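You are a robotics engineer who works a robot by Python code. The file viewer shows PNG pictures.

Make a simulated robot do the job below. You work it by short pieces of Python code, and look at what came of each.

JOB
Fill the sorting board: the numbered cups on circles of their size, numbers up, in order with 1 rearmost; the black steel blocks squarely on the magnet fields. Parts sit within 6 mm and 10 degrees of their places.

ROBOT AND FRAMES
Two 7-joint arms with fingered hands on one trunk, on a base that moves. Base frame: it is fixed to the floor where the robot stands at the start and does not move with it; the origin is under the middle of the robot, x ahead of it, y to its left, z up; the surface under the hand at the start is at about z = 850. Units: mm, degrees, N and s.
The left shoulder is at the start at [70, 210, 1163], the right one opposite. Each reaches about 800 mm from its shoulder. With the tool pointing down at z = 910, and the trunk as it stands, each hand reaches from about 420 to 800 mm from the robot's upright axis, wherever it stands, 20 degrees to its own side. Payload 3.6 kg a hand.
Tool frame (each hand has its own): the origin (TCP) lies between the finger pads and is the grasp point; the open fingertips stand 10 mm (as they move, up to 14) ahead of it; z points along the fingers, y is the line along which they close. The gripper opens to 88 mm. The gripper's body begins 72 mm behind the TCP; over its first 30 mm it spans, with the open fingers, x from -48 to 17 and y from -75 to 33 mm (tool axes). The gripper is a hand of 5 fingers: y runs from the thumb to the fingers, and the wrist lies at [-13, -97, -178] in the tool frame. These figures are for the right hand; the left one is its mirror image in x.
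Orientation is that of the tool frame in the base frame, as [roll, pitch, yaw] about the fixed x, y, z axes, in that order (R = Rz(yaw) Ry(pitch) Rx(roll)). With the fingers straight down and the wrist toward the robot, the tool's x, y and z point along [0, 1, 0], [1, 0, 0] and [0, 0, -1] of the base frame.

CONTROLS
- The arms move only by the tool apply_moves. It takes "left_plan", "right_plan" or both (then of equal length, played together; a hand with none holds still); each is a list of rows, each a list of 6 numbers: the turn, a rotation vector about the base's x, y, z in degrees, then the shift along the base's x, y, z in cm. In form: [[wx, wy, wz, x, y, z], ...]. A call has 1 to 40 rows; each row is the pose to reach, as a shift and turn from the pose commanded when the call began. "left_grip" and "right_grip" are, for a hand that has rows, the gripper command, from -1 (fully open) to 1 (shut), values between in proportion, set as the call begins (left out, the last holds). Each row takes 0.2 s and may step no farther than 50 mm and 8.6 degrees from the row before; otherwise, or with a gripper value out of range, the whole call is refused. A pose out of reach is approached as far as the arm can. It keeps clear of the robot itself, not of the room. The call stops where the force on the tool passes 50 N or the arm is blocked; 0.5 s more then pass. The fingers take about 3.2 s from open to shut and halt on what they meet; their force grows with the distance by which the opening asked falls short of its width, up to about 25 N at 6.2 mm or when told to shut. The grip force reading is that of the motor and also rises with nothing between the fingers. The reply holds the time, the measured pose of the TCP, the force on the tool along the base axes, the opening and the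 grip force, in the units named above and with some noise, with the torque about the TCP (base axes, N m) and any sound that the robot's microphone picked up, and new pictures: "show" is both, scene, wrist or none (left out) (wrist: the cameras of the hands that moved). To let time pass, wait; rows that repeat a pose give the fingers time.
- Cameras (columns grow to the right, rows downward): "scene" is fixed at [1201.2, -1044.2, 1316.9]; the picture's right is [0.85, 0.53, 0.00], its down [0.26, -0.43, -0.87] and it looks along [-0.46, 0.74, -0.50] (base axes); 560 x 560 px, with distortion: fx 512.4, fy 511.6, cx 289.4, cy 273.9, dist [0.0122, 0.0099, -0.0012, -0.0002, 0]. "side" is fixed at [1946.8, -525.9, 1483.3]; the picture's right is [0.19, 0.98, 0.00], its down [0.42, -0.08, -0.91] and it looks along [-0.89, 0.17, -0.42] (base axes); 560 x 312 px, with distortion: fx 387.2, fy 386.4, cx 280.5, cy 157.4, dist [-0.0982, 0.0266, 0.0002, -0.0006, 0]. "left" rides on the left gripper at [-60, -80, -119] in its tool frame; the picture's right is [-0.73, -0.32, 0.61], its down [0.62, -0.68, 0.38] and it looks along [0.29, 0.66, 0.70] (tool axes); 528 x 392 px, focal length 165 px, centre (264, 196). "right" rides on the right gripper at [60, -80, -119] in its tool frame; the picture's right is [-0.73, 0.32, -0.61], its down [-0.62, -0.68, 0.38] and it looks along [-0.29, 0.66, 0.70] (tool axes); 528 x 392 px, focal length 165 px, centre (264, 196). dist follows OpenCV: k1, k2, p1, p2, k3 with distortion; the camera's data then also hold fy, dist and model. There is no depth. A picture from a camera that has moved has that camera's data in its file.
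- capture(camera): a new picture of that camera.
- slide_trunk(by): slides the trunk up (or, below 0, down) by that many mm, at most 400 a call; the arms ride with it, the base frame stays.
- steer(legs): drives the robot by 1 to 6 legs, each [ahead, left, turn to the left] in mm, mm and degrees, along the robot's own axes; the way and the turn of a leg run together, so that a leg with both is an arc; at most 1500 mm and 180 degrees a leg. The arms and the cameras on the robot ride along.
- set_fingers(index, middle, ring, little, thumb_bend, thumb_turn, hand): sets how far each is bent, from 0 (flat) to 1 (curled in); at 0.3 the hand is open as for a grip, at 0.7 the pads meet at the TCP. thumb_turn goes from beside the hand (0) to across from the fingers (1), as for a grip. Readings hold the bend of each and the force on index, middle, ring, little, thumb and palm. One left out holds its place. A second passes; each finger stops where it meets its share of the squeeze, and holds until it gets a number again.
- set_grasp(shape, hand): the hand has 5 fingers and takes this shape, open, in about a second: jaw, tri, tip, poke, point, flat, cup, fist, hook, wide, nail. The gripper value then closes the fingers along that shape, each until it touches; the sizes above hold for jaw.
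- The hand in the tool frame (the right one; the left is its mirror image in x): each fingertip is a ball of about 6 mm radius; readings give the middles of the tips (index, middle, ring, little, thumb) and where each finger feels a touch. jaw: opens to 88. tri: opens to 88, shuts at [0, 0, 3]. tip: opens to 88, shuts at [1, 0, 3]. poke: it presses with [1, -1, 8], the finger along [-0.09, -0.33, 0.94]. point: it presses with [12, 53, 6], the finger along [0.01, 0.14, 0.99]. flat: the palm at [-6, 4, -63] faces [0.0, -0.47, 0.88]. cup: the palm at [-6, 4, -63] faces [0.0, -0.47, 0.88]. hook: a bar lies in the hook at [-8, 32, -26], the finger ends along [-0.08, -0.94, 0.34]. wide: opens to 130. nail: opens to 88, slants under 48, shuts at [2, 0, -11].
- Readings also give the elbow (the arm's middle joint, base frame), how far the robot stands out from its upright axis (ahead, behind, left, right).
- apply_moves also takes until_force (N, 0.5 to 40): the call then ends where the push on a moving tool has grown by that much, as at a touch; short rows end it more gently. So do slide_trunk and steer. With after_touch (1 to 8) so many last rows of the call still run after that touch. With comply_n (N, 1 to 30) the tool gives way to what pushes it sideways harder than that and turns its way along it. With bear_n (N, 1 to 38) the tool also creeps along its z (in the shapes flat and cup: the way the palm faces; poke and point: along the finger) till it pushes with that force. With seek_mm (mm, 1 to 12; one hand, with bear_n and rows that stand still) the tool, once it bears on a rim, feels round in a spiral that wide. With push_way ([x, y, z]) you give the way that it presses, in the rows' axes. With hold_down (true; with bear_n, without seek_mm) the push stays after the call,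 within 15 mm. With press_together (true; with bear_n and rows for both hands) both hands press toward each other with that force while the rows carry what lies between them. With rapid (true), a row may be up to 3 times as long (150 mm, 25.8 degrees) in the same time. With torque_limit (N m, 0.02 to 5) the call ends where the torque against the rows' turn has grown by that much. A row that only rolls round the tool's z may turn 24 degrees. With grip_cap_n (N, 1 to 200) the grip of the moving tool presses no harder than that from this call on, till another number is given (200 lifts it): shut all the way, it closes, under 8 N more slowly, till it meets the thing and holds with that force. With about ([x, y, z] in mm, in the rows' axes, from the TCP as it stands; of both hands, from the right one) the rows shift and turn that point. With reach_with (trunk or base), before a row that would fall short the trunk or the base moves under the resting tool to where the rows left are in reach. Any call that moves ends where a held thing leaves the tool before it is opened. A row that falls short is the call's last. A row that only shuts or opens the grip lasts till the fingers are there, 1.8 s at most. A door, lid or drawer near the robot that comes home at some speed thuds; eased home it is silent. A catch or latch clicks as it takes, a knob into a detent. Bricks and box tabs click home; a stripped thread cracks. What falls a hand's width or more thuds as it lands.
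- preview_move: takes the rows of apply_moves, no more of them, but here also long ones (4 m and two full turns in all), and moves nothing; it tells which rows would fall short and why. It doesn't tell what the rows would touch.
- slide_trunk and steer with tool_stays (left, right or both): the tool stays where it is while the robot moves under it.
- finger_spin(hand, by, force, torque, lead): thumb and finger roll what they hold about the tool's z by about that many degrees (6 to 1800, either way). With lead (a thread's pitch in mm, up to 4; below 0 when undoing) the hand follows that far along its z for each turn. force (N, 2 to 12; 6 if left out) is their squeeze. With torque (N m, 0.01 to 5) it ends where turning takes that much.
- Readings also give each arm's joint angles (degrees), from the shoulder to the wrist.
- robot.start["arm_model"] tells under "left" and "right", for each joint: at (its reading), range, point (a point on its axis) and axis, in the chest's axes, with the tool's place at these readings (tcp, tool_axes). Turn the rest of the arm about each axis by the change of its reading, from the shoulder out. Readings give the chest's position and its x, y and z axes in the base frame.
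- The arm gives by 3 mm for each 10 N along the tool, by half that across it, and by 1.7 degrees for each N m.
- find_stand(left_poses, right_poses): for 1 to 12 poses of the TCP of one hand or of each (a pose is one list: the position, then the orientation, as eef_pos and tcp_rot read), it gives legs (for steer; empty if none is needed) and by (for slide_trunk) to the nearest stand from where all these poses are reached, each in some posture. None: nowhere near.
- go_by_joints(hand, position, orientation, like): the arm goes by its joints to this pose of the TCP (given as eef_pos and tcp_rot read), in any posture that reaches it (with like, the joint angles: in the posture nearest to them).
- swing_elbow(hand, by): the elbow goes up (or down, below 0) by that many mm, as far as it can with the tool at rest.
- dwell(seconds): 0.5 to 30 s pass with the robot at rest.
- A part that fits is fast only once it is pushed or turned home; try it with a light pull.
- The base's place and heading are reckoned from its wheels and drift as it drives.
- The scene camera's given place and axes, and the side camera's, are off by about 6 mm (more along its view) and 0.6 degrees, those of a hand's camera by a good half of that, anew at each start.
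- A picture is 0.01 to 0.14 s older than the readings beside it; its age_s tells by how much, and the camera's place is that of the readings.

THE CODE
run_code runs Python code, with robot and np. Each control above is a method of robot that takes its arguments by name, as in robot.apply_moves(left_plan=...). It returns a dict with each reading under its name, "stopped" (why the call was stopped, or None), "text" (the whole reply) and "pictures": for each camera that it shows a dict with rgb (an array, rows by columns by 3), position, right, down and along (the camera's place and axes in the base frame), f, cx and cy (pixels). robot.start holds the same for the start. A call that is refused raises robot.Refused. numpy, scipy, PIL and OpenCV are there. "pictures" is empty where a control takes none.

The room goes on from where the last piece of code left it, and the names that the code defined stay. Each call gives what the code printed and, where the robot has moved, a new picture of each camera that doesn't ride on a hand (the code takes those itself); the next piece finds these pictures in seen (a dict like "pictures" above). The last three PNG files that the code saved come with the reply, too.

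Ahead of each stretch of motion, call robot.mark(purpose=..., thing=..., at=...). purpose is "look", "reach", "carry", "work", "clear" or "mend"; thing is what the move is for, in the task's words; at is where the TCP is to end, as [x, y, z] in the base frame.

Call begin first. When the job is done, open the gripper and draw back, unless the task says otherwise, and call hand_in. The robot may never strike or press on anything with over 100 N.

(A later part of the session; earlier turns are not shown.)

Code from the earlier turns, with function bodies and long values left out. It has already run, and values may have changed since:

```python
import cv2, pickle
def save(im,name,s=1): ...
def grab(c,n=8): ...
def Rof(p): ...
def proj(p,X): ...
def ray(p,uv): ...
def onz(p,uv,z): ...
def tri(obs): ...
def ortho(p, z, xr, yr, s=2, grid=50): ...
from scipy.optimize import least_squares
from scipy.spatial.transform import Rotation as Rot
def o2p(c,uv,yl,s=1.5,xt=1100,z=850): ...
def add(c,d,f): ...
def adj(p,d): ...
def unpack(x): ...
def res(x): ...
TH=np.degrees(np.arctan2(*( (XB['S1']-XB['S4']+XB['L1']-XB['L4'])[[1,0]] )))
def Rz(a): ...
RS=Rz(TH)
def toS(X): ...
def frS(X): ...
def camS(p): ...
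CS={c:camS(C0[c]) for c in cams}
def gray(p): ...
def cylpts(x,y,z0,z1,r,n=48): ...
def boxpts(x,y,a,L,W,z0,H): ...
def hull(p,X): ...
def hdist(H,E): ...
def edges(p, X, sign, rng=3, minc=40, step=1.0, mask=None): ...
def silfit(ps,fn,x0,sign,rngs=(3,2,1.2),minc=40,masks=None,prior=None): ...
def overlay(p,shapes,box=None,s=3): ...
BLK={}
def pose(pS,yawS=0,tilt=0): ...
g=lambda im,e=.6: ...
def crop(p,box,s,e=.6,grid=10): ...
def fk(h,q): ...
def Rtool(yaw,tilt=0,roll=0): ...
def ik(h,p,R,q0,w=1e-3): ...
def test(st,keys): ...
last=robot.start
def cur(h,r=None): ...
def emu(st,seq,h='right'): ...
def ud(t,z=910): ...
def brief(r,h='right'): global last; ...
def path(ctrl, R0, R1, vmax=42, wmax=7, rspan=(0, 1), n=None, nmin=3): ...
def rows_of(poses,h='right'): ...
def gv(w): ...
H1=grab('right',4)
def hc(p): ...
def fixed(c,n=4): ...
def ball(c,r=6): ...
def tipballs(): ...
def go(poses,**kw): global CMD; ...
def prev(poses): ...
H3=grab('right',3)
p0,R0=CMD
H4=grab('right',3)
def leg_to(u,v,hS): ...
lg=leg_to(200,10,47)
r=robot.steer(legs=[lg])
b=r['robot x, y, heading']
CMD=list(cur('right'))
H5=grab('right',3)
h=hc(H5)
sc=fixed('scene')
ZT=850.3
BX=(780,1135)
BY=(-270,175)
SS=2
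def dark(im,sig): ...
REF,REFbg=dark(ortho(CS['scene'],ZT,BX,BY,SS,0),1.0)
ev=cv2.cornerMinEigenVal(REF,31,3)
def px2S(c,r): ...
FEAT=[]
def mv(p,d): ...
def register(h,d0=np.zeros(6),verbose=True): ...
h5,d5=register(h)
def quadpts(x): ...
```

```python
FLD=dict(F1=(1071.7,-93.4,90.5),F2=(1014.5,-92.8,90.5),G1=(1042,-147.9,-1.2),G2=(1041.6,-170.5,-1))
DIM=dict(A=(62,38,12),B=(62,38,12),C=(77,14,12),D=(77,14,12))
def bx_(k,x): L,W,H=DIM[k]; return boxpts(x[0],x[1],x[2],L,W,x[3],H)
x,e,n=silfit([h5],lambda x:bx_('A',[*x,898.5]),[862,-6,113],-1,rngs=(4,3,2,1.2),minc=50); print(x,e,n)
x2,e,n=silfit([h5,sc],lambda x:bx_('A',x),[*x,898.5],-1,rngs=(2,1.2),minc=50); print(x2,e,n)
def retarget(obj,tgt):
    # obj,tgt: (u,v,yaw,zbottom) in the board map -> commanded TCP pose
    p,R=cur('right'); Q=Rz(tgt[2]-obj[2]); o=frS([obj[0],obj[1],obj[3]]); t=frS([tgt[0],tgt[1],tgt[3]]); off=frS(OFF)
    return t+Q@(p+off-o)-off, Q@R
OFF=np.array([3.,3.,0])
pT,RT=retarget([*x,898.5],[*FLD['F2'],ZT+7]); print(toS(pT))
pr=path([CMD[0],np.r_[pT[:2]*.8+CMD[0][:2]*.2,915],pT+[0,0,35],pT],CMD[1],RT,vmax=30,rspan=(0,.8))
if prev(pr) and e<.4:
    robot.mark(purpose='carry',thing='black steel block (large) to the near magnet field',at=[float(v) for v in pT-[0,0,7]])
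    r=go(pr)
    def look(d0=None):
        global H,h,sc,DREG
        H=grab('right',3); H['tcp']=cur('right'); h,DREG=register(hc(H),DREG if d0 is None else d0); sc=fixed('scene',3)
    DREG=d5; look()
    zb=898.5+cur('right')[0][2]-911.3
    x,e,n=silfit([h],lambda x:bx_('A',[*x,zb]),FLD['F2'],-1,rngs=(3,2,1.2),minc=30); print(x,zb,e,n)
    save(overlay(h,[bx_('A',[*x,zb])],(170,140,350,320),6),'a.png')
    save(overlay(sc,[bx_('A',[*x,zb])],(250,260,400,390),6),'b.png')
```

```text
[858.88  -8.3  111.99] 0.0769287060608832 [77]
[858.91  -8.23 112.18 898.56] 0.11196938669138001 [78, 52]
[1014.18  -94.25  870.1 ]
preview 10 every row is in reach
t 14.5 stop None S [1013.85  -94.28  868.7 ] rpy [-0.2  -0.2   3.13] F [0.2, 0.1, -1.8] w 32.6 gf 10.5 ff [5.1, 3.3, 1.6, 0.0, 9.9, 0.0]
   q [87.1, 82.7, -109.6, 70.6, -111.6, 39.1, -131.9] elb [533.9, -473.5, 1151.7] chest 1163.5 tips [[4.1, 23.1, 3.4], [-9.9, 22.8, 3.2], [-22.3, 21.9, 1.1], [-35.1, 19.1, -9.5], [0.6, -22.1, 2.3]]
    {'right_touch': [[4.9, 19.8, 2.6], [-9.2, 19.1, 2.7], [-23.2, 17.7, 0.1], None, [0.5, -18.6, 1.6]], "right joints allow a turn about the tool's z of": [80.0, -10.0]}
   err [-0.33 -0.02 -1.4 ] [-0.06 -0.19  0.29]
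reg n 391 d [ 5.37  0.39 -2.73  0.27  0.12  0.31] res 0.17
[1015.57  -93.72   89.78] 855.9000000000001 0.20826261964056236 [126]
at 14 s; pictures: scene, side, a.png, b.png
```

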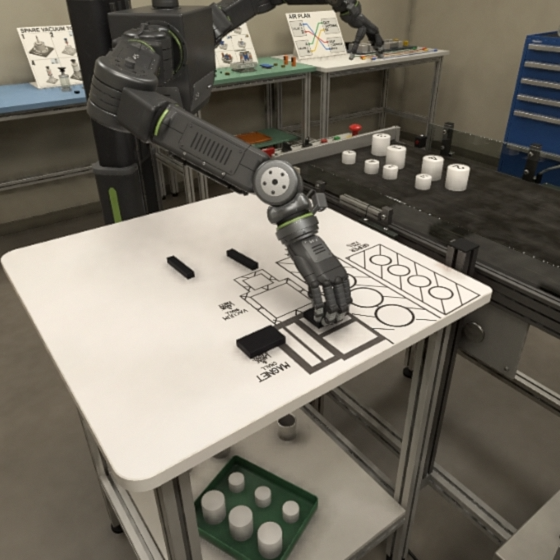

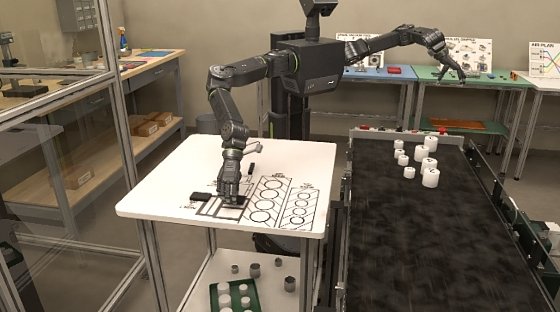

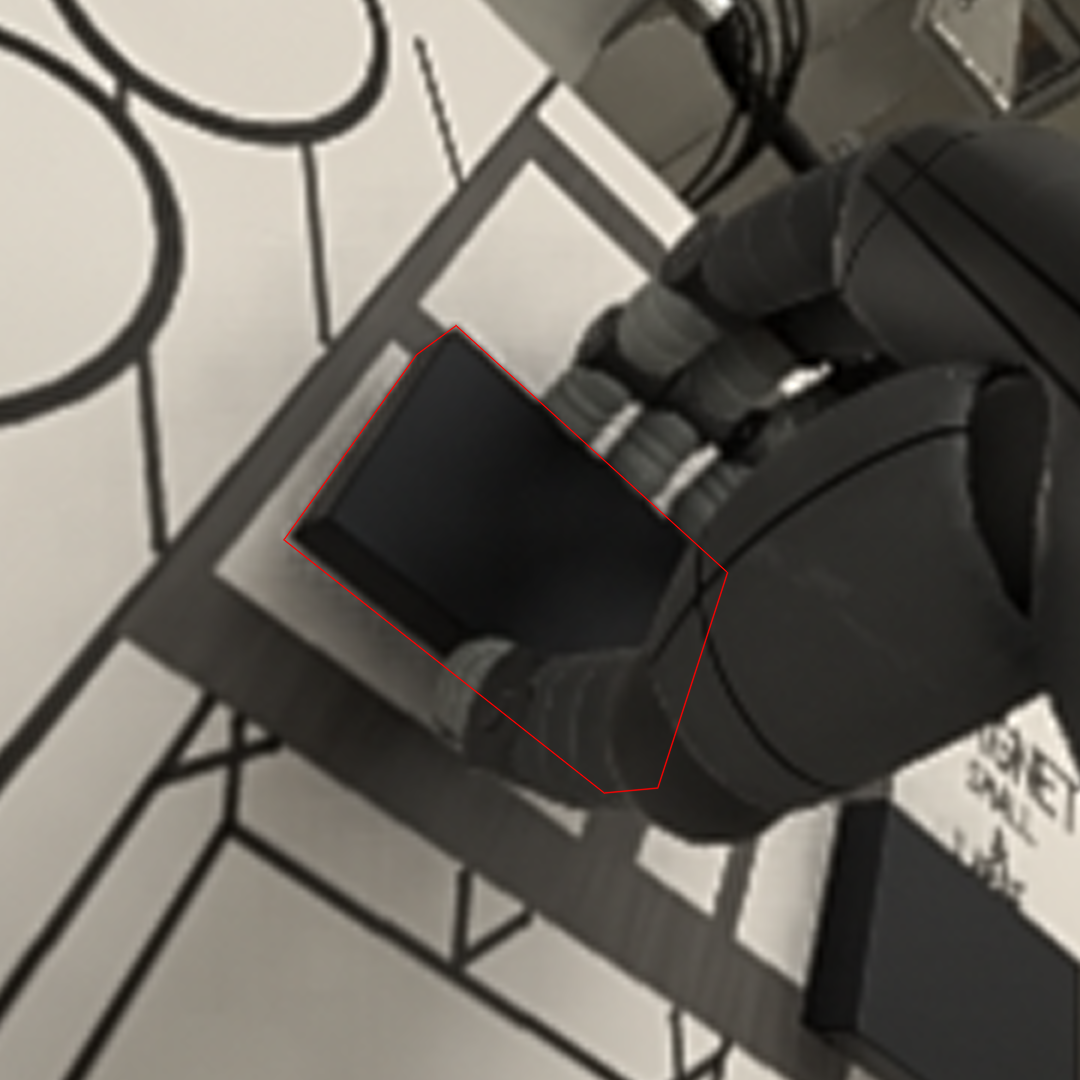

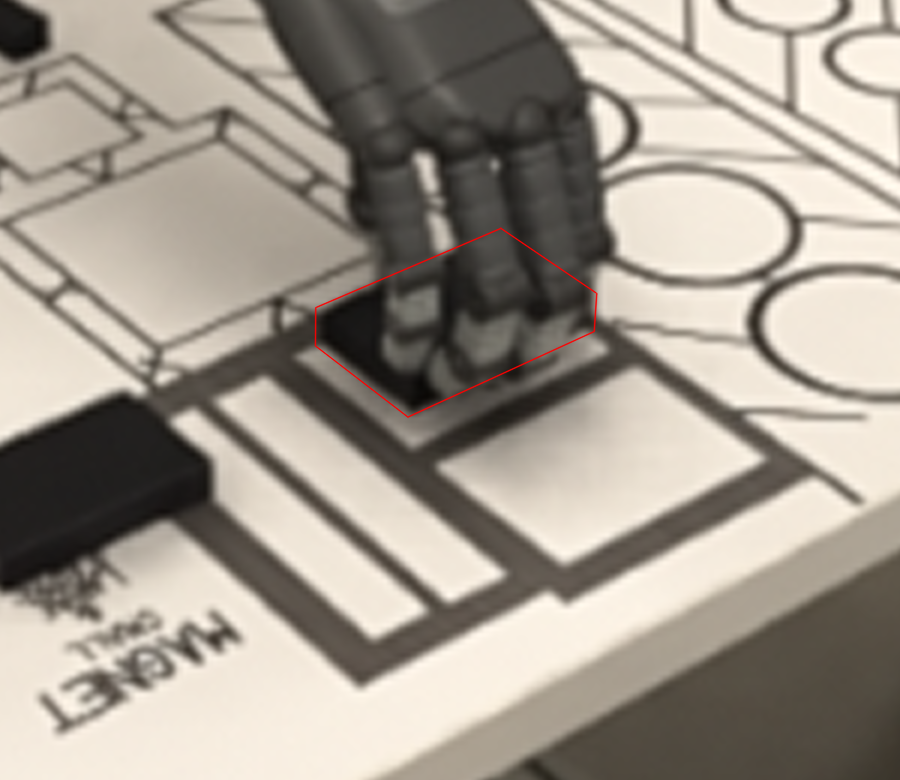

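```python
DIM.update(A=(61,37,11),B=(61,37,11),C=(76.7,13.8,11),D=(76.7,13.8,11))
p,R=cur('right'); pT=p+frS([-1,.5,-7.5])
r=go([(p+(pT-p)*f,CMD[1]) for f in (.4,.7,.88,1)],until_force=3)
```

```text
t 16.1 stop stopped in row 4 (right hand): the force on the tool changed by as much as was asked; the commanded pose now lies on the row's line, as far along as the tool got S [1013.96  -94.02  863.5 ] rpy [-0.2  -0.1   3.13] F [-0.9, -0.2, -1.1] w 33.1 gf 9.0 ff [3.6, 3.0, 1.2, 0.0, 7.9, 0.0]
   q [86.2, 82.3, -109.9, 70.4, -111.9, 38.2, -130.9] elb [536.8, -470.0, 1150.5] chest 1163.4 tips [[4.1, 23.1, 3.4], [-9.1, 23.3, 3.2], [-23.1, 22.2, -1.2], [-35.1, 19.1, -9.5], [-0.2, -22.8, 2.0]]
    {'right_touch': [[5.1, 18.8, 3.0], [-8.6, 18.6, 2.4], [-23.7, 17.6, 1.1], None, [-0.8, -18.6, 2.5]], "right joints allow a turn about the tool's z of": [80.0, -20.0], 'stopped in row 4 (right hand)': "the force on the tool changed by as much as was asked; the commanded pose now lies on the row's line, as far along as the tool got"}
   err [ 1.11 -0.24  2.3 ] [-0.03 -0.09  0.29]
at 16 s; pictures: scene, side
```

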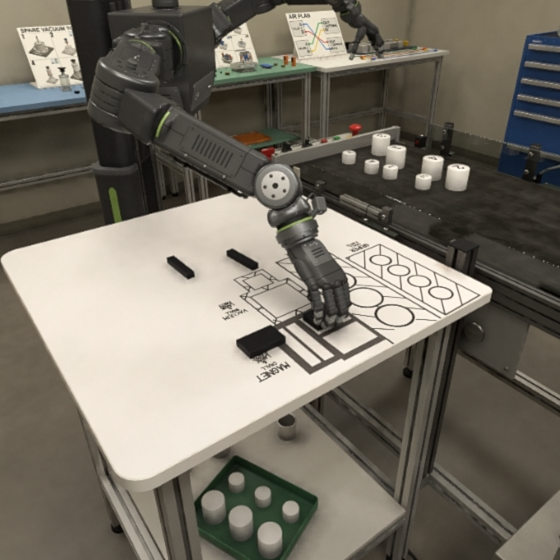

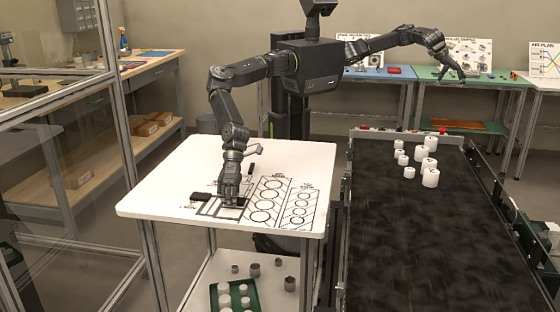

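```python
def L3(p): return [float(v) for v in p]
OFF=np.array([2.5,1.3,0])
robot.mark(purpose='clear',thing='black steel block (large)',at=L3(CMD[0]))
r=go([tuple(CMD)],right_grip=gv(54))
sc=fixed('scene',3); xB,e,n=silfit([sc],lambda x:bx_('B',[*x,ZT]),BLK['B'][:3],-1); print(xB,e,n)
RB=RS@Rtool(xB[2]-90+1.5); pB=frS(np.r_[xB[:2],861.5]-OFF)+RB@[3,0,0]
p0,R0=CMD
pr=path([p0,p0+[0,0,45],pB+[0,0,50],pB+[0,0,22]],R0,RB,vmax=26)
if last['right_grip_width']>48 and prev(pr):
    robot.mark(purpose='reach',thing='black steel block (large, second)',at=L3(pB))
    r=go(pr); look()
    xa,e,n=silfit([sc],lambda x:bx_('A',[*x,ZT]),FLD['F2'],-1,rngs=(1.5,1.2)); print('A',xa,e,n)
    xb,e,n=silfit([h],lambda x:bx_('B',[*x,ZT]),xB,-1); print('B',xb,e,n)
    save(overlay(h,[bx_('A',[*xa,ZT]),bx_('B',[*xb,ZT])],(50,40,350,320),4),'a.png')
```

```text
t 17.5 stop None S [1013.12  -92.2   864.1 ] rpy [-0.2  -0.2   3.13] F [0.3, -0.5, 0.5] w 54.4 gf 0.0 ff [0.0, 0.0, 0.0, 0.1, 0.1, 0.1]
   q [86.1, 82.1, -109.9, 70.3, -111.9, 38.1, -130.9] elb [538.8, -468.6, 1148.0] chest 1163.5 tips [[5.0, 32.4, 2.9], [-9.4, 33.8, 3.3], [-23.0, 33.7, 0.1], [-36.2, 34.9, -10.1], [0.1, -33.3, 2.9]]
    {'left_mean force': [-0.05, 0.16, -0.05], 'right_mean force': [0.18, -0.03, -0.18], "right joints allow a turn about the tool's z of": [80.0, -20.0]}
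   err [-0.84  1.82  0.6 ] [-0.03 -0.09  0.  ]
[1007.3  -208.72   90.55] 0.07824779098831436 [120]
preview 9 every row is in reach
t 19.7 stop None S [1004.71 -205.66  884.7 ] rpy [-0.1   0.1   1.73] F [-0.3, -0.7, 0.1] w 54.4 gf 0.1 ff [0.1, 0.0, 0.0, 0.1, 0.0, 0.0]
   q [86.2, 94.0, -107.2, 68.2, -99.7, 36.3, -151.0] elb [483.4, -502.5, 1157.6] chest 1163.2 tips [[5.0, 32.4, 2.9], [-9.4, 33.8, 3.3], [-23.0, 33.7, 0.1], [-36.2, 34.9, -10.1], [0.1, -33.3, 2.9]]
    {"right joints allow a turn about the tool's z of": [90.0, 0.0]}
   err [0.02 1.36 1.2 ] [-0.06  0.13 -0.32]
reg n 262 d [ 4.36  0.24 -3.56  0.23 -0.02  0.23] res 0.11
A [1013.44  -92.27   90.92] 0.09728938194221028 [84]
B [1007.7  -208.75   90.33] 0.1943485982300892 [131]
at 20 s; pictures: scene, side, a.png
```

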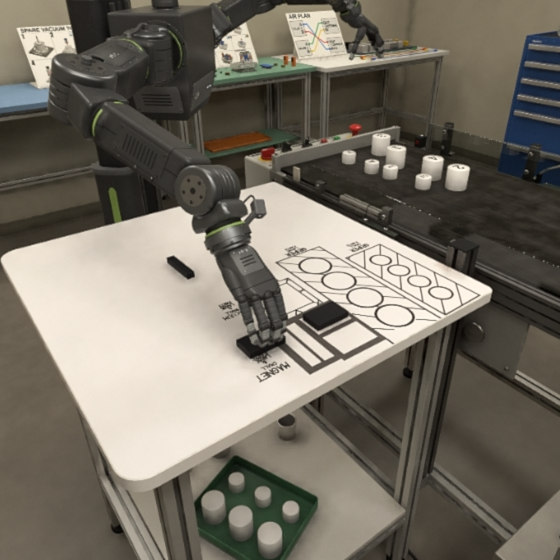

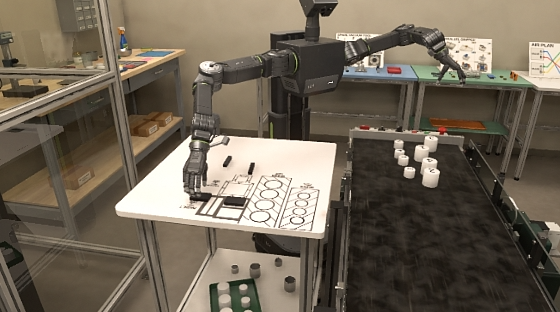

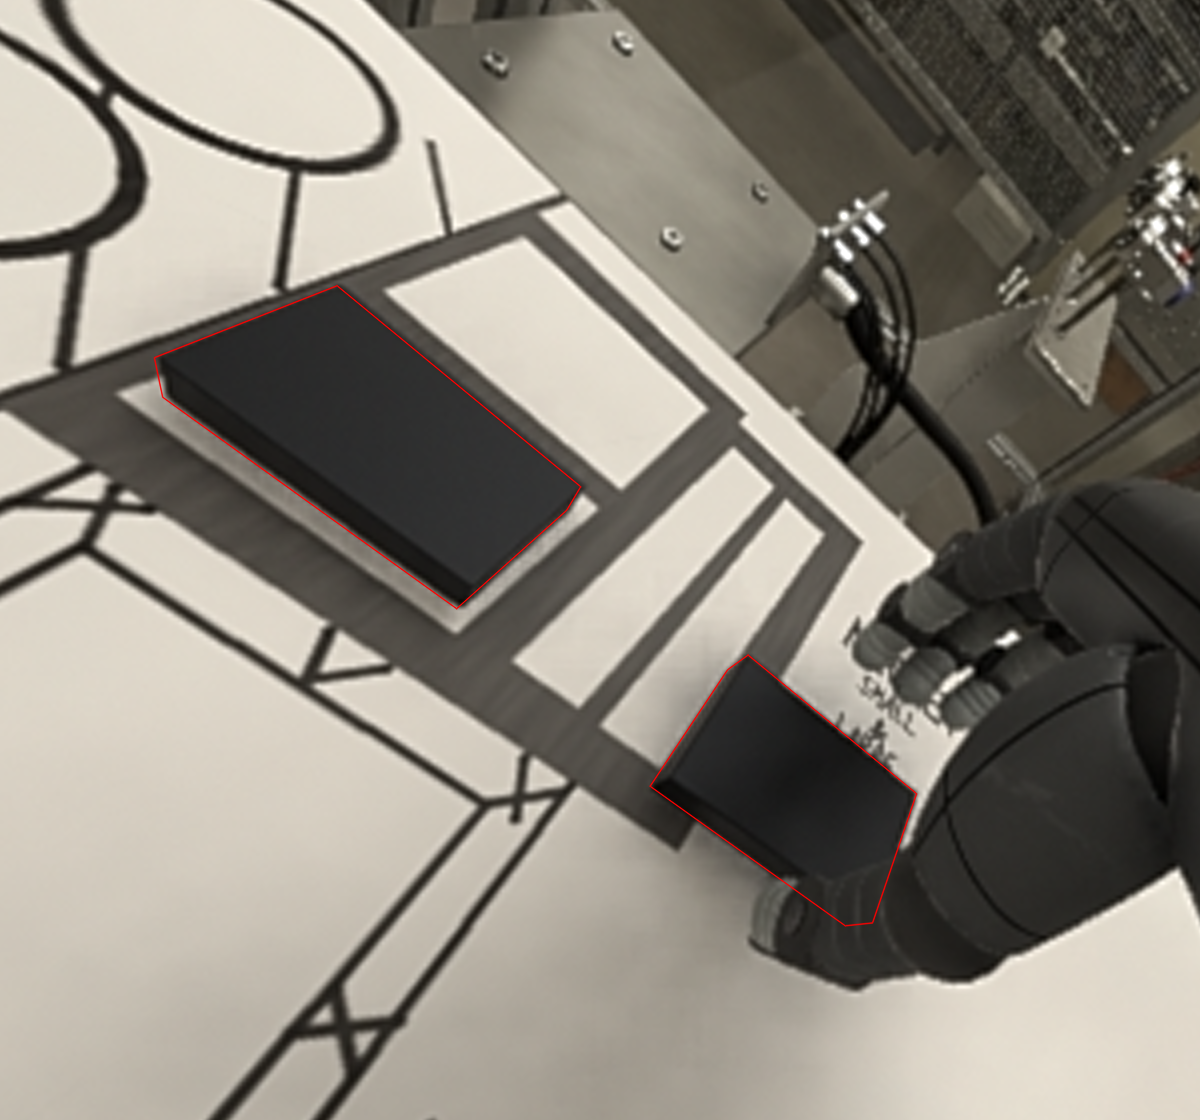

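```python
r=go(path([CMD[0],pB],CMD[1],RB,n=3))
r=go([tuple(CMD)],right_grip=gv(29),grip_cap_n=20)
zg=cur('right')[0][2]
```

```text
t 20.7 stop None S [1003.78 -207.65  861.7 ] rpy [-0.1   0.1   1.73] F [-0.1, 0.1, 0.7] w 54.4 gf 0.0 ff [0.0, 0.0, 0.0, 0.0, 0.0, 0.0]
   q [83.5, 92.2, -109.6, 66.4, -98.0, 31.8, -149.9] elb [492.0, -499.9, 1152.8] chest 1163.2 tips [[5.0, 32.4, 2.9], [-9.4, 33.8, 3.3], [-23.0, 33.7, 0.1], [-36.2, 34.9, -10.1], [0.1, -33.3, 2.9]]
    {"right joints allow a turn about the tool's z of": [90.0, 0.0]}
   err [-0.91 -0.63  0.2 ] [-0.06  0.13 -0.32]
t 22.2 stop None S [1003.91 -207.7   861.6 ] rpy [-0.1   0.1   1.73] F [0.0, -0.9, -0.8] w 31.3 gf 13.3 ff [9.6, 5.4, 2.5, 0.0, 17.1, 0.0]
   q [83.4, 92.2, -109.7, 66.4, -98.0, 31.8, -149.9] elb [492.0, -499.9, 1152.8] chest 1163.2 tips [[5.6, 22.4, 2.8], [-9.5, 23.0, 2.7], [-22.7, 21.5, -0.2], [-35.3, 17.8, -9.2], [1.1, -22.4, 2.0]]
    {'left_mean force': [-0.19, -0.21, 0.03], 'right_mean force': [0.03, 0.04, -0.02], 'right_touch': [[4.6, 19.8, 2.8], [-8.6, 19.0, 3.0], [-23.1, 18.2, -0.1], None, [0.7, -18.3, 2.3]], "right joints allow a turn about the tool's z of": [90.0, 0.0]}
   err [-0.78 -0.69  0.1 ] [-0.06  0.13 -0.32]
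at 22 s; pictures: scene, side
```

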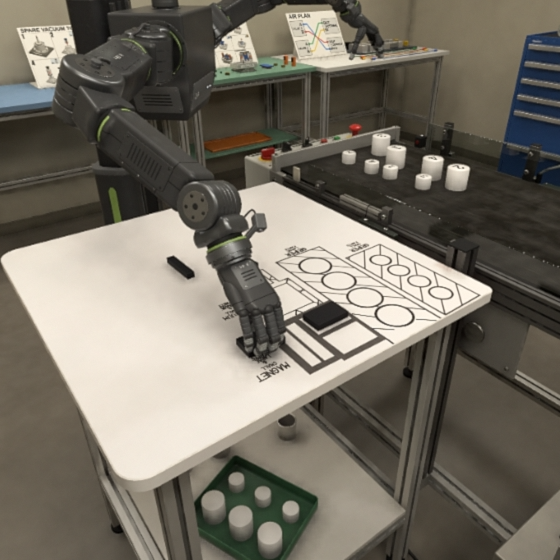

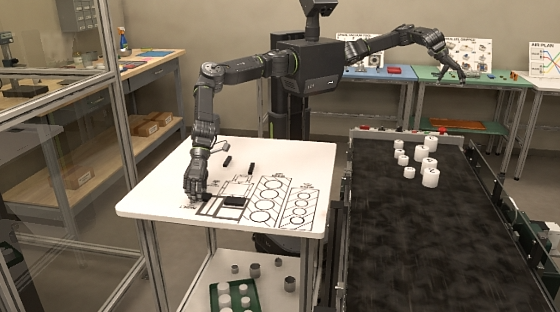

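```python
look()
xb,e,n=silfit([h],lambda x:bx_('B',[*x,ZT]),xb,-1,minc=30); print('B',xb,e,n)
pT,RT=retarget([*xb,ZT],[*FLD['F1'],ZT+8]); print(toS(pT))
p0,R0=CMD
pr=path([p0,p0+[0,0,48],pT+[0,0,50],pT],R0,RT,vmax=24,rspan=(.2,.8))
if prev(pr):
    robot.mark(purpose='carry',thing='black steel block (large) to the far magnet field',at=L3(pT-[0,0,8]))
    r=go(pr); look(); zb=ZT+cur('right')[0][2]-zg-.5
    x,e,n=silfit([h],lambda x:bx_('B',[*x,zb]),FLD['F1'],-1,minc=30); print(x,zb,e,n)
    save(overlay(h,[bx_('B',[*x,zb])],(170,140,350,320),5),'a.png')
    save(overlay(sc,[bx_('B',[*x,zb])],(260,270,410,400),6),'b.png')
```

```text
reg n 201 d [ 5.46  0.01 -2.53  0.22 -0.03  0.3 ] res 0.1
B [1006.67 -208.39   87.88] 0.1454249684264255 [98]
[1068.85  -92.73  869.6 ]
preview 10 every row is in reach
t 24.8 stop None S [1068.67  -92.36  870.9 ] rpy [-0.1   0.5   3.93] F [-0.4, 0.2, -1.5] w 31.5 gf 10.3 ff [4.7, 2.6, 1.6, 0.0, 8.8, 0.0]
   q [82.4, 69.6, -107.8, 44.1, -88.3, 36.1, -155.9] elb [583.8, -424.2, 1137.3] chest 1162.7 tips [[5.5, 22.9, 3.6], [-8.8, 21.1, 3.7], [-22.7, 21.5, -0.2], [-35.3, 17.8, -9.2], [1.7, -23.6, 3.1]]
    {'right_touch': [[5.5, 18.4, 3.9], [-9.4, 17.8, 3.5], [-23.7, 16.7, 0.0], None, [-0.3, -19.1, 3.0]], "right joints allow a turn about the tool's z of": [50.0, 0.0]}
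   err [-0.18  0.37  1.3 ] [ 0.12  0.38 -0.42]
reg n 255 d [ 5.11  0.81 -2.62  0.37  0.07  0.33] res 0.14
[1071.79  -93.55   90.76] 859.0999999999998 0.09092248801251479 [62]
at 25 s; pictures: scene, side, a.png, b.png
```

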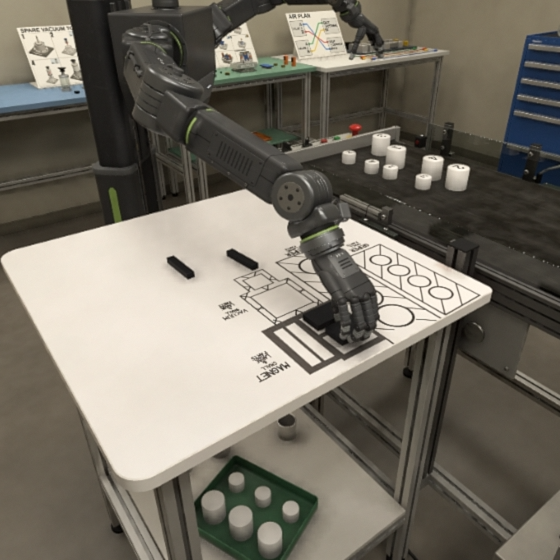

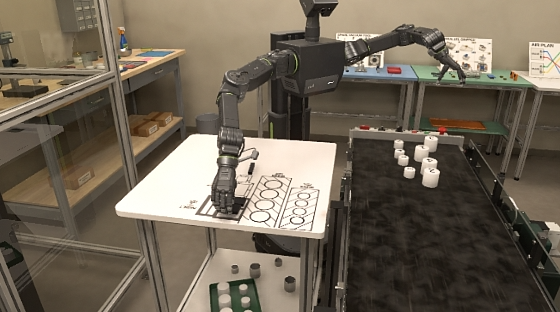

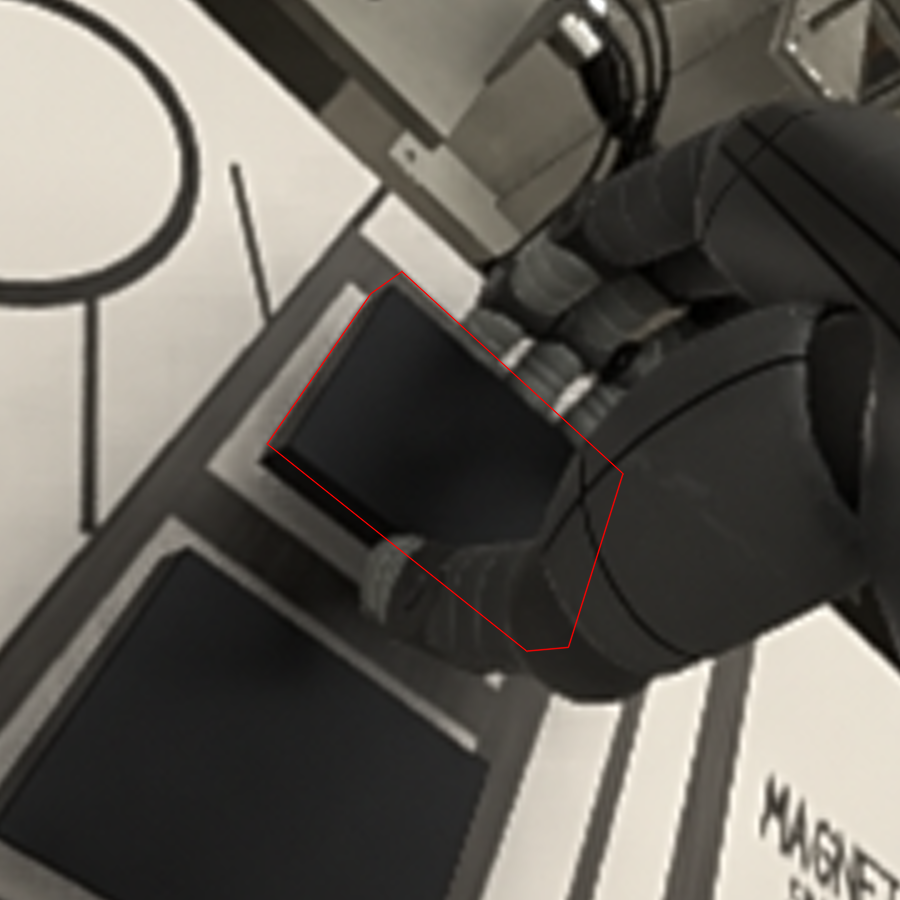

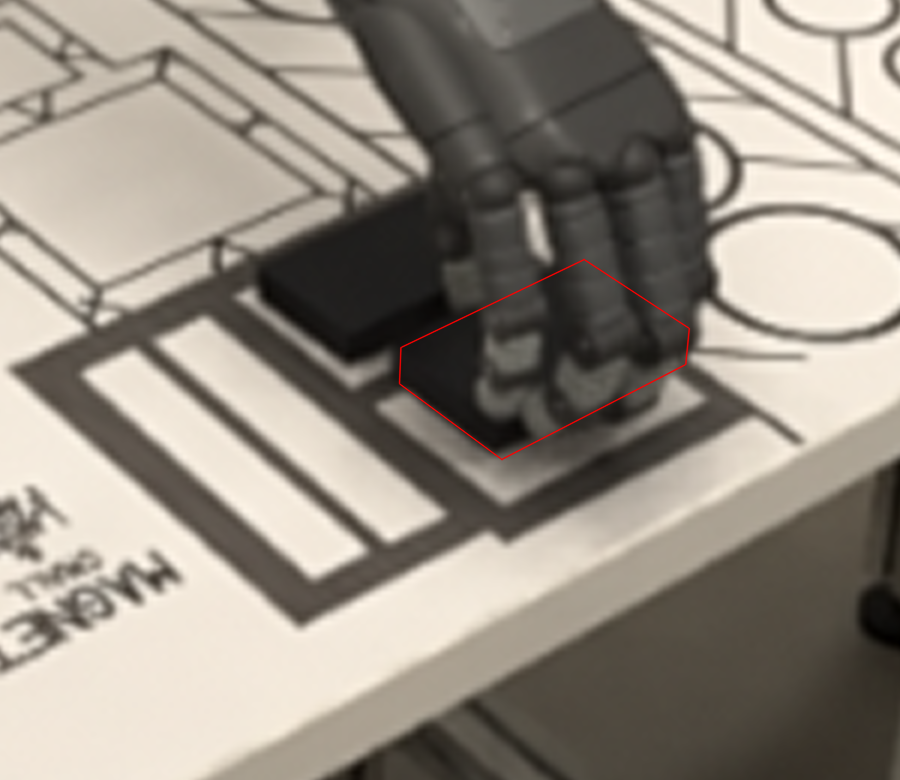

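```python
def setdown(dS,dz,extra=1.8,f=3):
    p,R=cur('right'); pT=CMD[0]+frS([dS[0],dS[1],0]); pT[2]=p[2]-dz-extra; c=CMD[0].copy()
    return go([(np.r_[(c+(pT-c)*a)[:2],c[2]+(pT[2]-c[2])*b],CMD[1]) for a,b in ((.7,.35),(1,.65),(1,.85),(1,1))],until_force=f)
r=setdown([2,.3],8.8)
if r['stopped'] or cur('right')[0][2]<862.5:
    robot.mark(purpose='clear',thing='black steel block (large)',at=L3(CMD[0]))
    r=go([tuple(CMD)],right_grip=gv(42))
    sc=fixed('scene',3); xC,e,n=silfit([sc],lambda x:bx_('C',[*x,ZT]),BLK['C'][:3],-1); print(xC,e,n)
    OFF=np.array([2.3,2.5,0])
    RC=RS@Rtool(xC[2]); pC=frS(np.r_[xC[:2],860.7]-OFF)+RC@[1.5,0,0]
    p0,R0=CMD
    pr=path([p0,p0+[0,0,60],p0*.75+pC*.25+[0,0,65],pC+frS([30,0,62]),pC+[0,0,48]],R0,RC,vmax=34,rspan=(.2,.9))
    if last['right_grip_width']>40 and prev(pr):
        robot.mark(purpose='reach',thing='black steel block (first bar)',at=L3(pC))
        r=go(pr); look()
        for k,f in (('A','F2'),('B','F1')): print(k,silfit([sc],lambda x:bx_(k,[*x,ZT]),FLD[f],-1,rngs=(1.5,1.2)))
        xc,e,n=silfit([h],lambda x:bx_('C',[*x,ZT]),xC,-1); print('C',xc,e,n)
        save(overlay(h,[bx_('C',[*xc,ZT])]+tipballs(),(130,60,350,320),4),'a.png')
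```

```text
t 25.9 stop None S [1069.72  -92.04  861.  ] rpy [-0.1   0.4   3.83] F [0.6, -1.3, 0.3] w 31.6 gf 9.8 ff [4.8, 3.3, 1.1, 0.0, 8.6, 0.0]
   q [80.4, 68.3, -107.2, 41.7, -86.3, 35.0, -157.4] elb [586.8, -419.8, 1133.3] chest 1162.8 tips [[5.5, 22.9, 3.6], [-8.8, 21.1, 3.7], [-22.7, 21.5, -0.2], [-35.3, 17.8, -9.2], [1.2, -23.4, 2.8]]
    {'right_touch': [[5.2, 18.7, 4.0], [-8.1, 18.2, 3.2], [-23.4, 18.1, 0.3], None, [0.6, -18.1, 3.0]], "right joints allow a turn about the tool's z of": [50.0, 0.0]}
   err [-1.13  0.39  0.7 ] [ 0.09  0.29 -0.52]
t 27.2 stop None S [1069.65  -91.32  859.7 ] rpy [-0.1   0.4   3.93] F [-0.4, 0.5, 0.9] w 42.8 gf 0.1 ff [0.3, 0.3, 0.0, 0.1, 0.1, 0.1]
   q [80.1, 68.0, -107.1, 41.4, -86.1, 34.9, -157.5] elb [586.7, -414.0, 1130.8] chest 1163.5 tips [[5.3, 27.5, 3.7], [-9.3, 26.8, 3.6], [-23.4, 27.6, 0.0], [-35.9, 24.2, -9.8], [0.3, -28.7, 3.1]]
    {'left_mean force': [0.07, -0.13, 0.31], 'right_mean force': [0.14, -0.23, 1.15], 'right_touch': [None, [-6.0, 26.9, 10.3], None, None, None], "right joints allow a turn about the tool's z of": [50.0, 0.0]}
   err [-1.2   1.11 -0.6 ] [ 0.09  0.29 -0.42]
[ 780.89 -100.75    6.46] 0.0487970006615121 [82]
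preview 13 every row is in reach
t 31.0 stop None S [ 778.32 -100.61  908.6 ] rpy [-0.   -0.    6.03] F [0.4, -0.1, -0.7] w 42.1 gf 0.1 ff [0.0, 0.0, 0.0, 0.1, 0.0, 0.0]
   q [94.8, 119.8, -110.2, 133.9, -137.6, 62.2, -112.1] elb [354.1, -533.4, 1141.9] chest 1162.2 tips [[5.3, 27.5, 3.7], [-9.3, 26.8, 3.6], [-23.4, 27.6, 0.0], [-36.5, 28.8, -9.9], [-0.2, -27.2, 2.3]]
    {"right joints allow a turn about the tool's z of": [20.0, -30.0]}
   err [-0.11  1.15 -0.1 ] [-0.   -0.   -0.43]
reg n 834 d [ 3.32  1.41 -2.07  0.18  0.17  0.07] res 0.08
A (array([1013.43,  -92.27,   90.9 ]), np.float64(0.0941833755899868), [85])
B (array([1070.11,  -92.98,   92.34]), np.float64(0.11491164907179474), [101])
C [ 781.08 -101.41    6.88] 0.28689851447354897 [169]
at 31 s; pictures: scene, side, a.png
```

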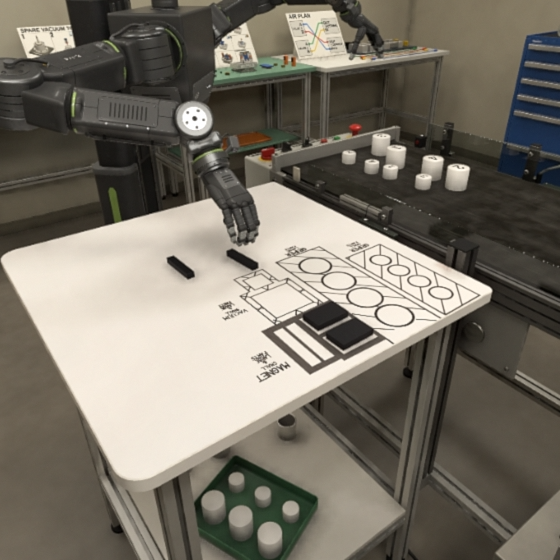

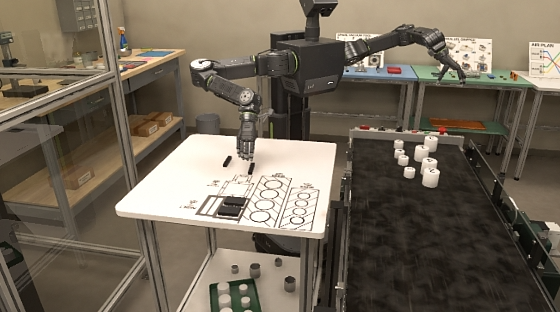

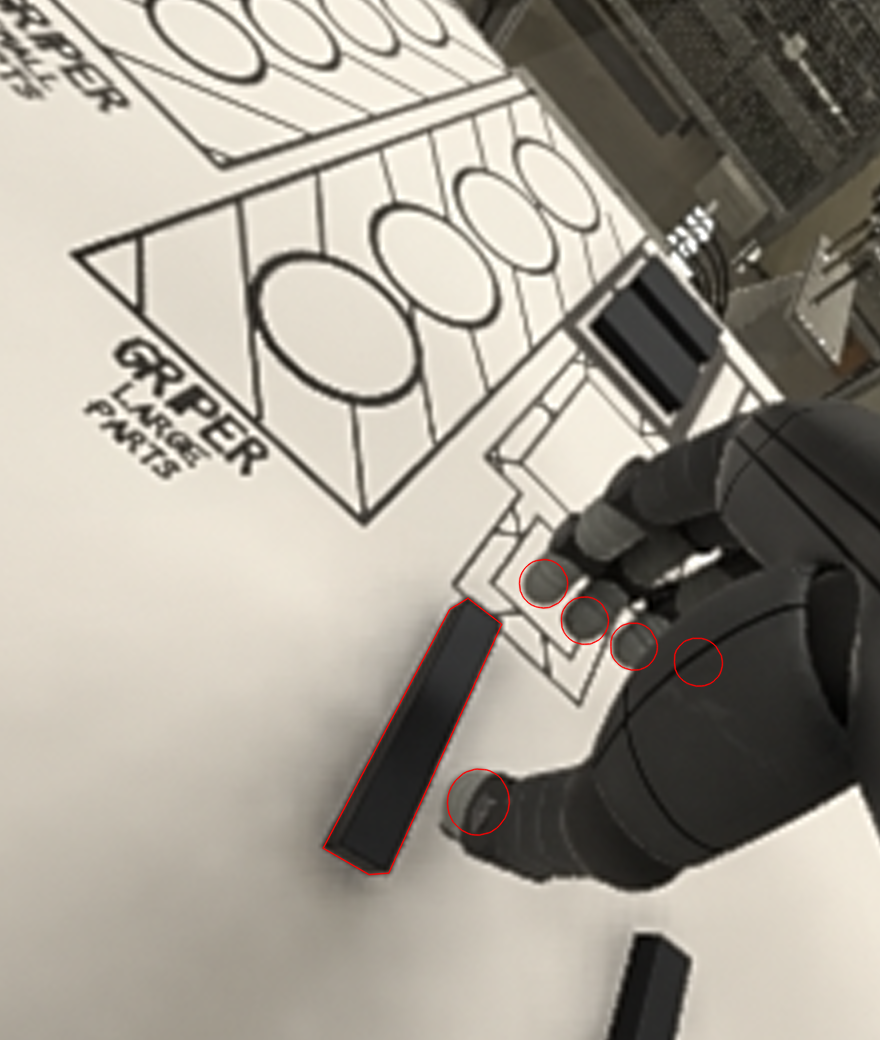

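```python
p,R=cur('right'); tips=np.array([[5.2,27.4,3.5],[-9.2,27.2,3.5],[-23.2,27.5,0]])
uv=np.array([(543,581),(586,621),(635,647)]); uv=(uv+.5)/4-.5+[130,60]
cen=[]
for i in range(3):
    c=toS(p+R@tips[i]); xx,e,n=silfit([h],lambda x:ball(np.r_[x[:2],c[2]+.5],x[2]),[c[0],c[1],5],-1,rngs=(2,1.2),minc=50); print(xx-[c[0],c[1],0],e,n); cen.append(xx[:2]-c[:2])
OFF=np.r_[np.mean(cen,0),.5]; print('OFF',OFF)
TC=Rof(h)@(toS(p)+OFF-h['position'])
def offnow():
    return h['position']+Rof(h).T@TC-toS(cur('right')[0])
RC=RS@Rtool(6.9); pC=frS(np.r_[781,-101.2,861.2]-OFF)+RC@[1.3,0,0]; print(toS(pC))
if abs(OFF).max()<3.5:
    pr=path([CMD[0],pC+[0,0,30],pC],CMD[1],RC,n=11)
    r=go(pr,right_grip=-1); look(); print(offnow())
    save(overlay(h,[bx_('C',[*xc,ZT])],(170,130,350,330),5),'a.png')
    save(crop(sc,(190,190,300,290),8),'b.png')
```

```text
[0.16 0.   5.6 ] 0.1364312934587646 [24]
[-0.49  0.36  5.57] 0.09313466290208144 [20]
[-0.17 -0.27  5.72] 0.1790094879106161 [17]
OFF [-0.17  0.03  0.5 ]
[781.01 -99.94 860.7 ]
t 33.4 stop None S [780.38 -99.57 862.2 ] rpy [0.   0.1  6.53] F [0.2, 0.5, 0.0] w 82.9 gf 0.1 ff [0.0, 0.1, 0.1, 0.1, 0.1, 0.0]
   q [95.0, 116.5, -120.5, 129.9, -146.8, 56.1, -105.6] elb [367.1, -532.2, 1140.4] chest 1163.0 tips [[5.9, 49.0, 2.2], [-9.2, 49.7, 3.5], [-22.7, 49.8, -0.1], [-36.3, 45.7, -14.5], [0.0, -51.7, 0.8]]
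    {"right joints allow a turn about the tool's z of": [30.0, -40.0]}
   err [-0.64  0.37  1.5 ] [ 0.03  0.1  -0.37]
reg n 804 d [4.44 1.57 0.22 0.1  0.11 0.16] res 0.08
[-0.46 -0.08  0.27]
at 33 s; pictures: scene, side, a.png, b.png
```

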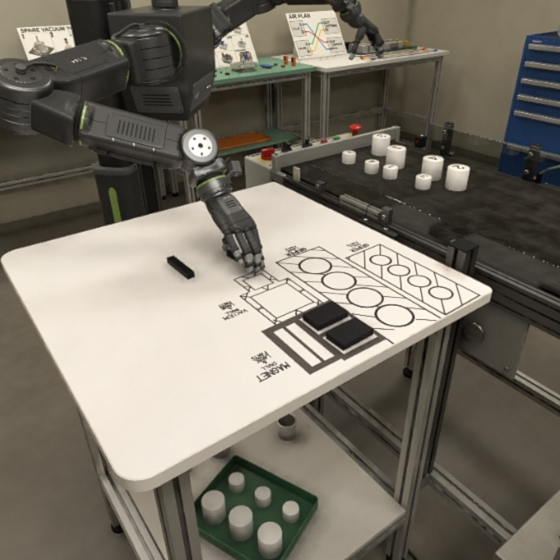

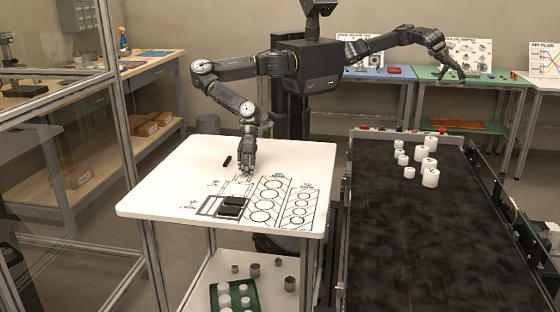

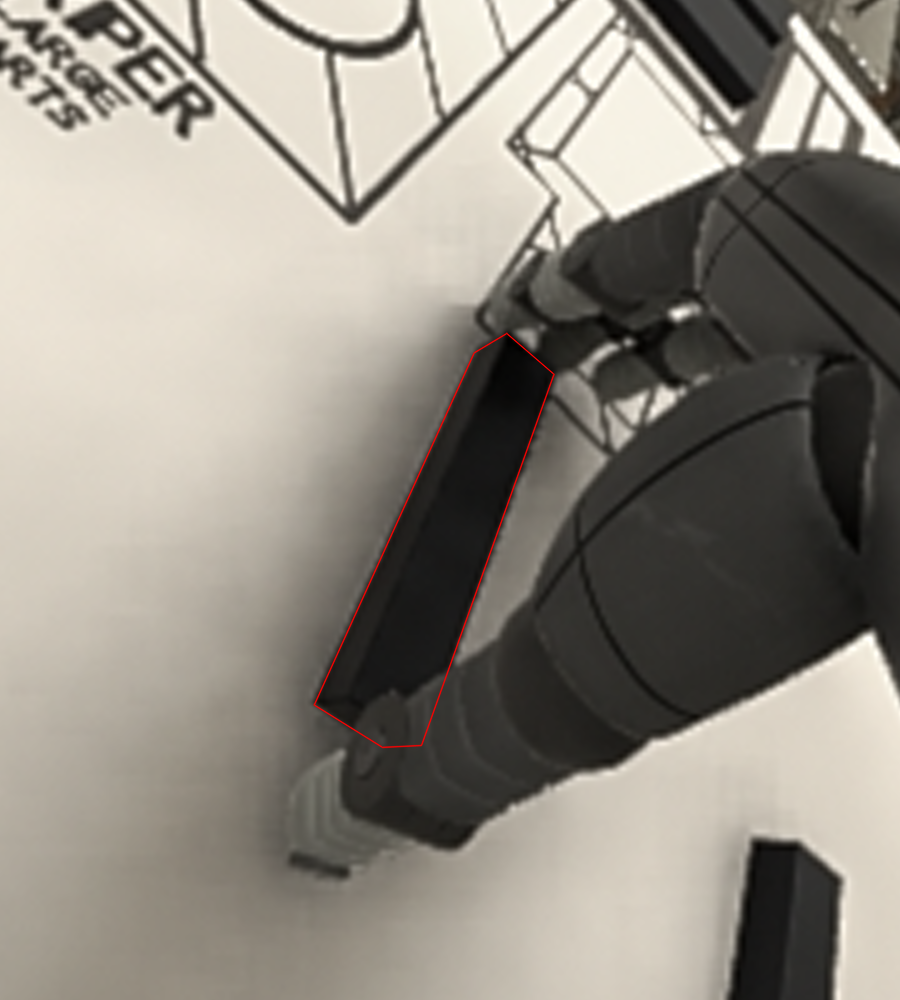

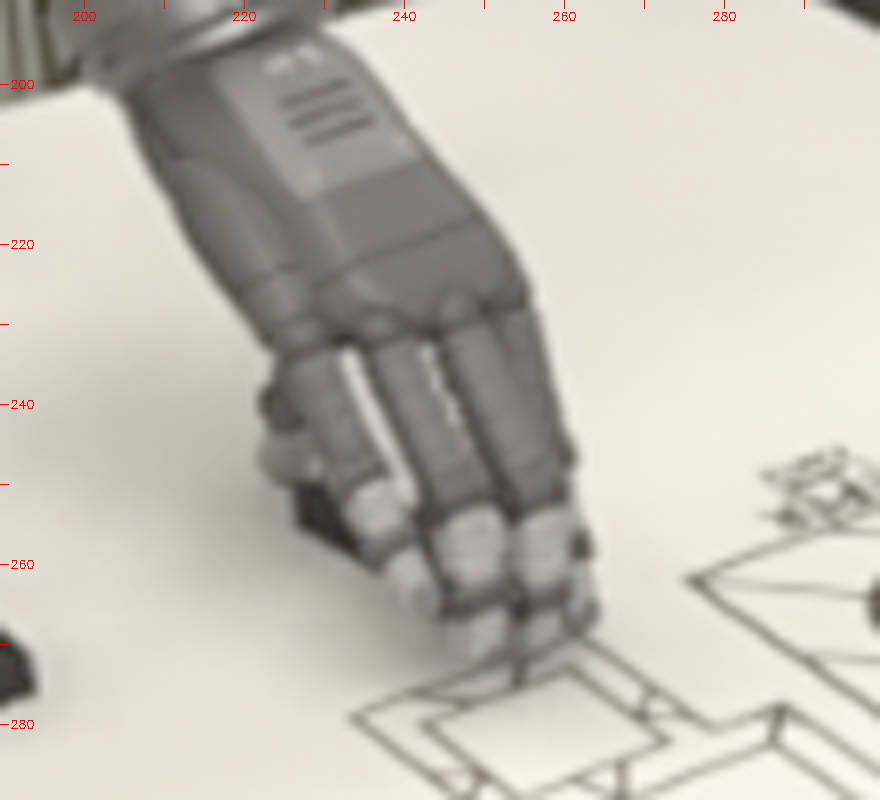

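```python
RC=RS@Rtool(6.9,1.5); pC=CMD[0]+frS([1.0,0,-1.3])
r=go([(pC,RC)]*4,right_grip=gv(69),grip_cap_n=16); zg=cur('right')[0][2]
look(); xc,e,n=silfit([h],lambda x:bx_('C',[*x,ZT]),xc,-1,minc=30); print('C',xc,e,n,offnow())
save(overlay(h,[bx_('C',[*xc,ZT])],(170,130,350,330),5),'a.png')
```

```text
t 34.7 stop None S [779.67 -99.42 859.6 ] rpy [-0.1  -1.2   6.53] F [-0.5, -0.5, 1.5] w 74.5 gf 16.1 ff [9.3, 4.6, 0.0, 0.0, 16.7, 0.1]
   q [95.3, 116.6, -121.6, 130.1, -149.2, 55.6, -104.1] elb [366.6, -535.0, 1135.7] chest 1163.0 tips [[5.2, 44.4, 3.7], [-8.5, 45.0, 3.2], [-23.2, 38.9, 0.5], [-36.0, 40.1, -11.9], [-0.5, -40.1, 3.3]]
    {'left_mean force': [-0.12, 0.05, -0.06], 'right_mean force': [-0.53, 0.21, 0.85], 'right_touch': [[5.6, 40.7, -0.6], [-8.3, 41.2, 3.8], None, None, [0.4, -39.2, 1.3]], "right joints allow a turn about the tool's z of": [30.0, -40.0]}
   err [-2.34  0.52  0.2 ] [-0.02  0.32 -0.37]
reg n 800 d [ 5.46  1.12 -0.81  0.14  0.11  0.15] res 0.09
C [ 782.73 -100.76    6.83] 0.16736180975831072 [136] [0.84 0.25 1.11]
at 35 s; pictures: scene, side, a.png
```

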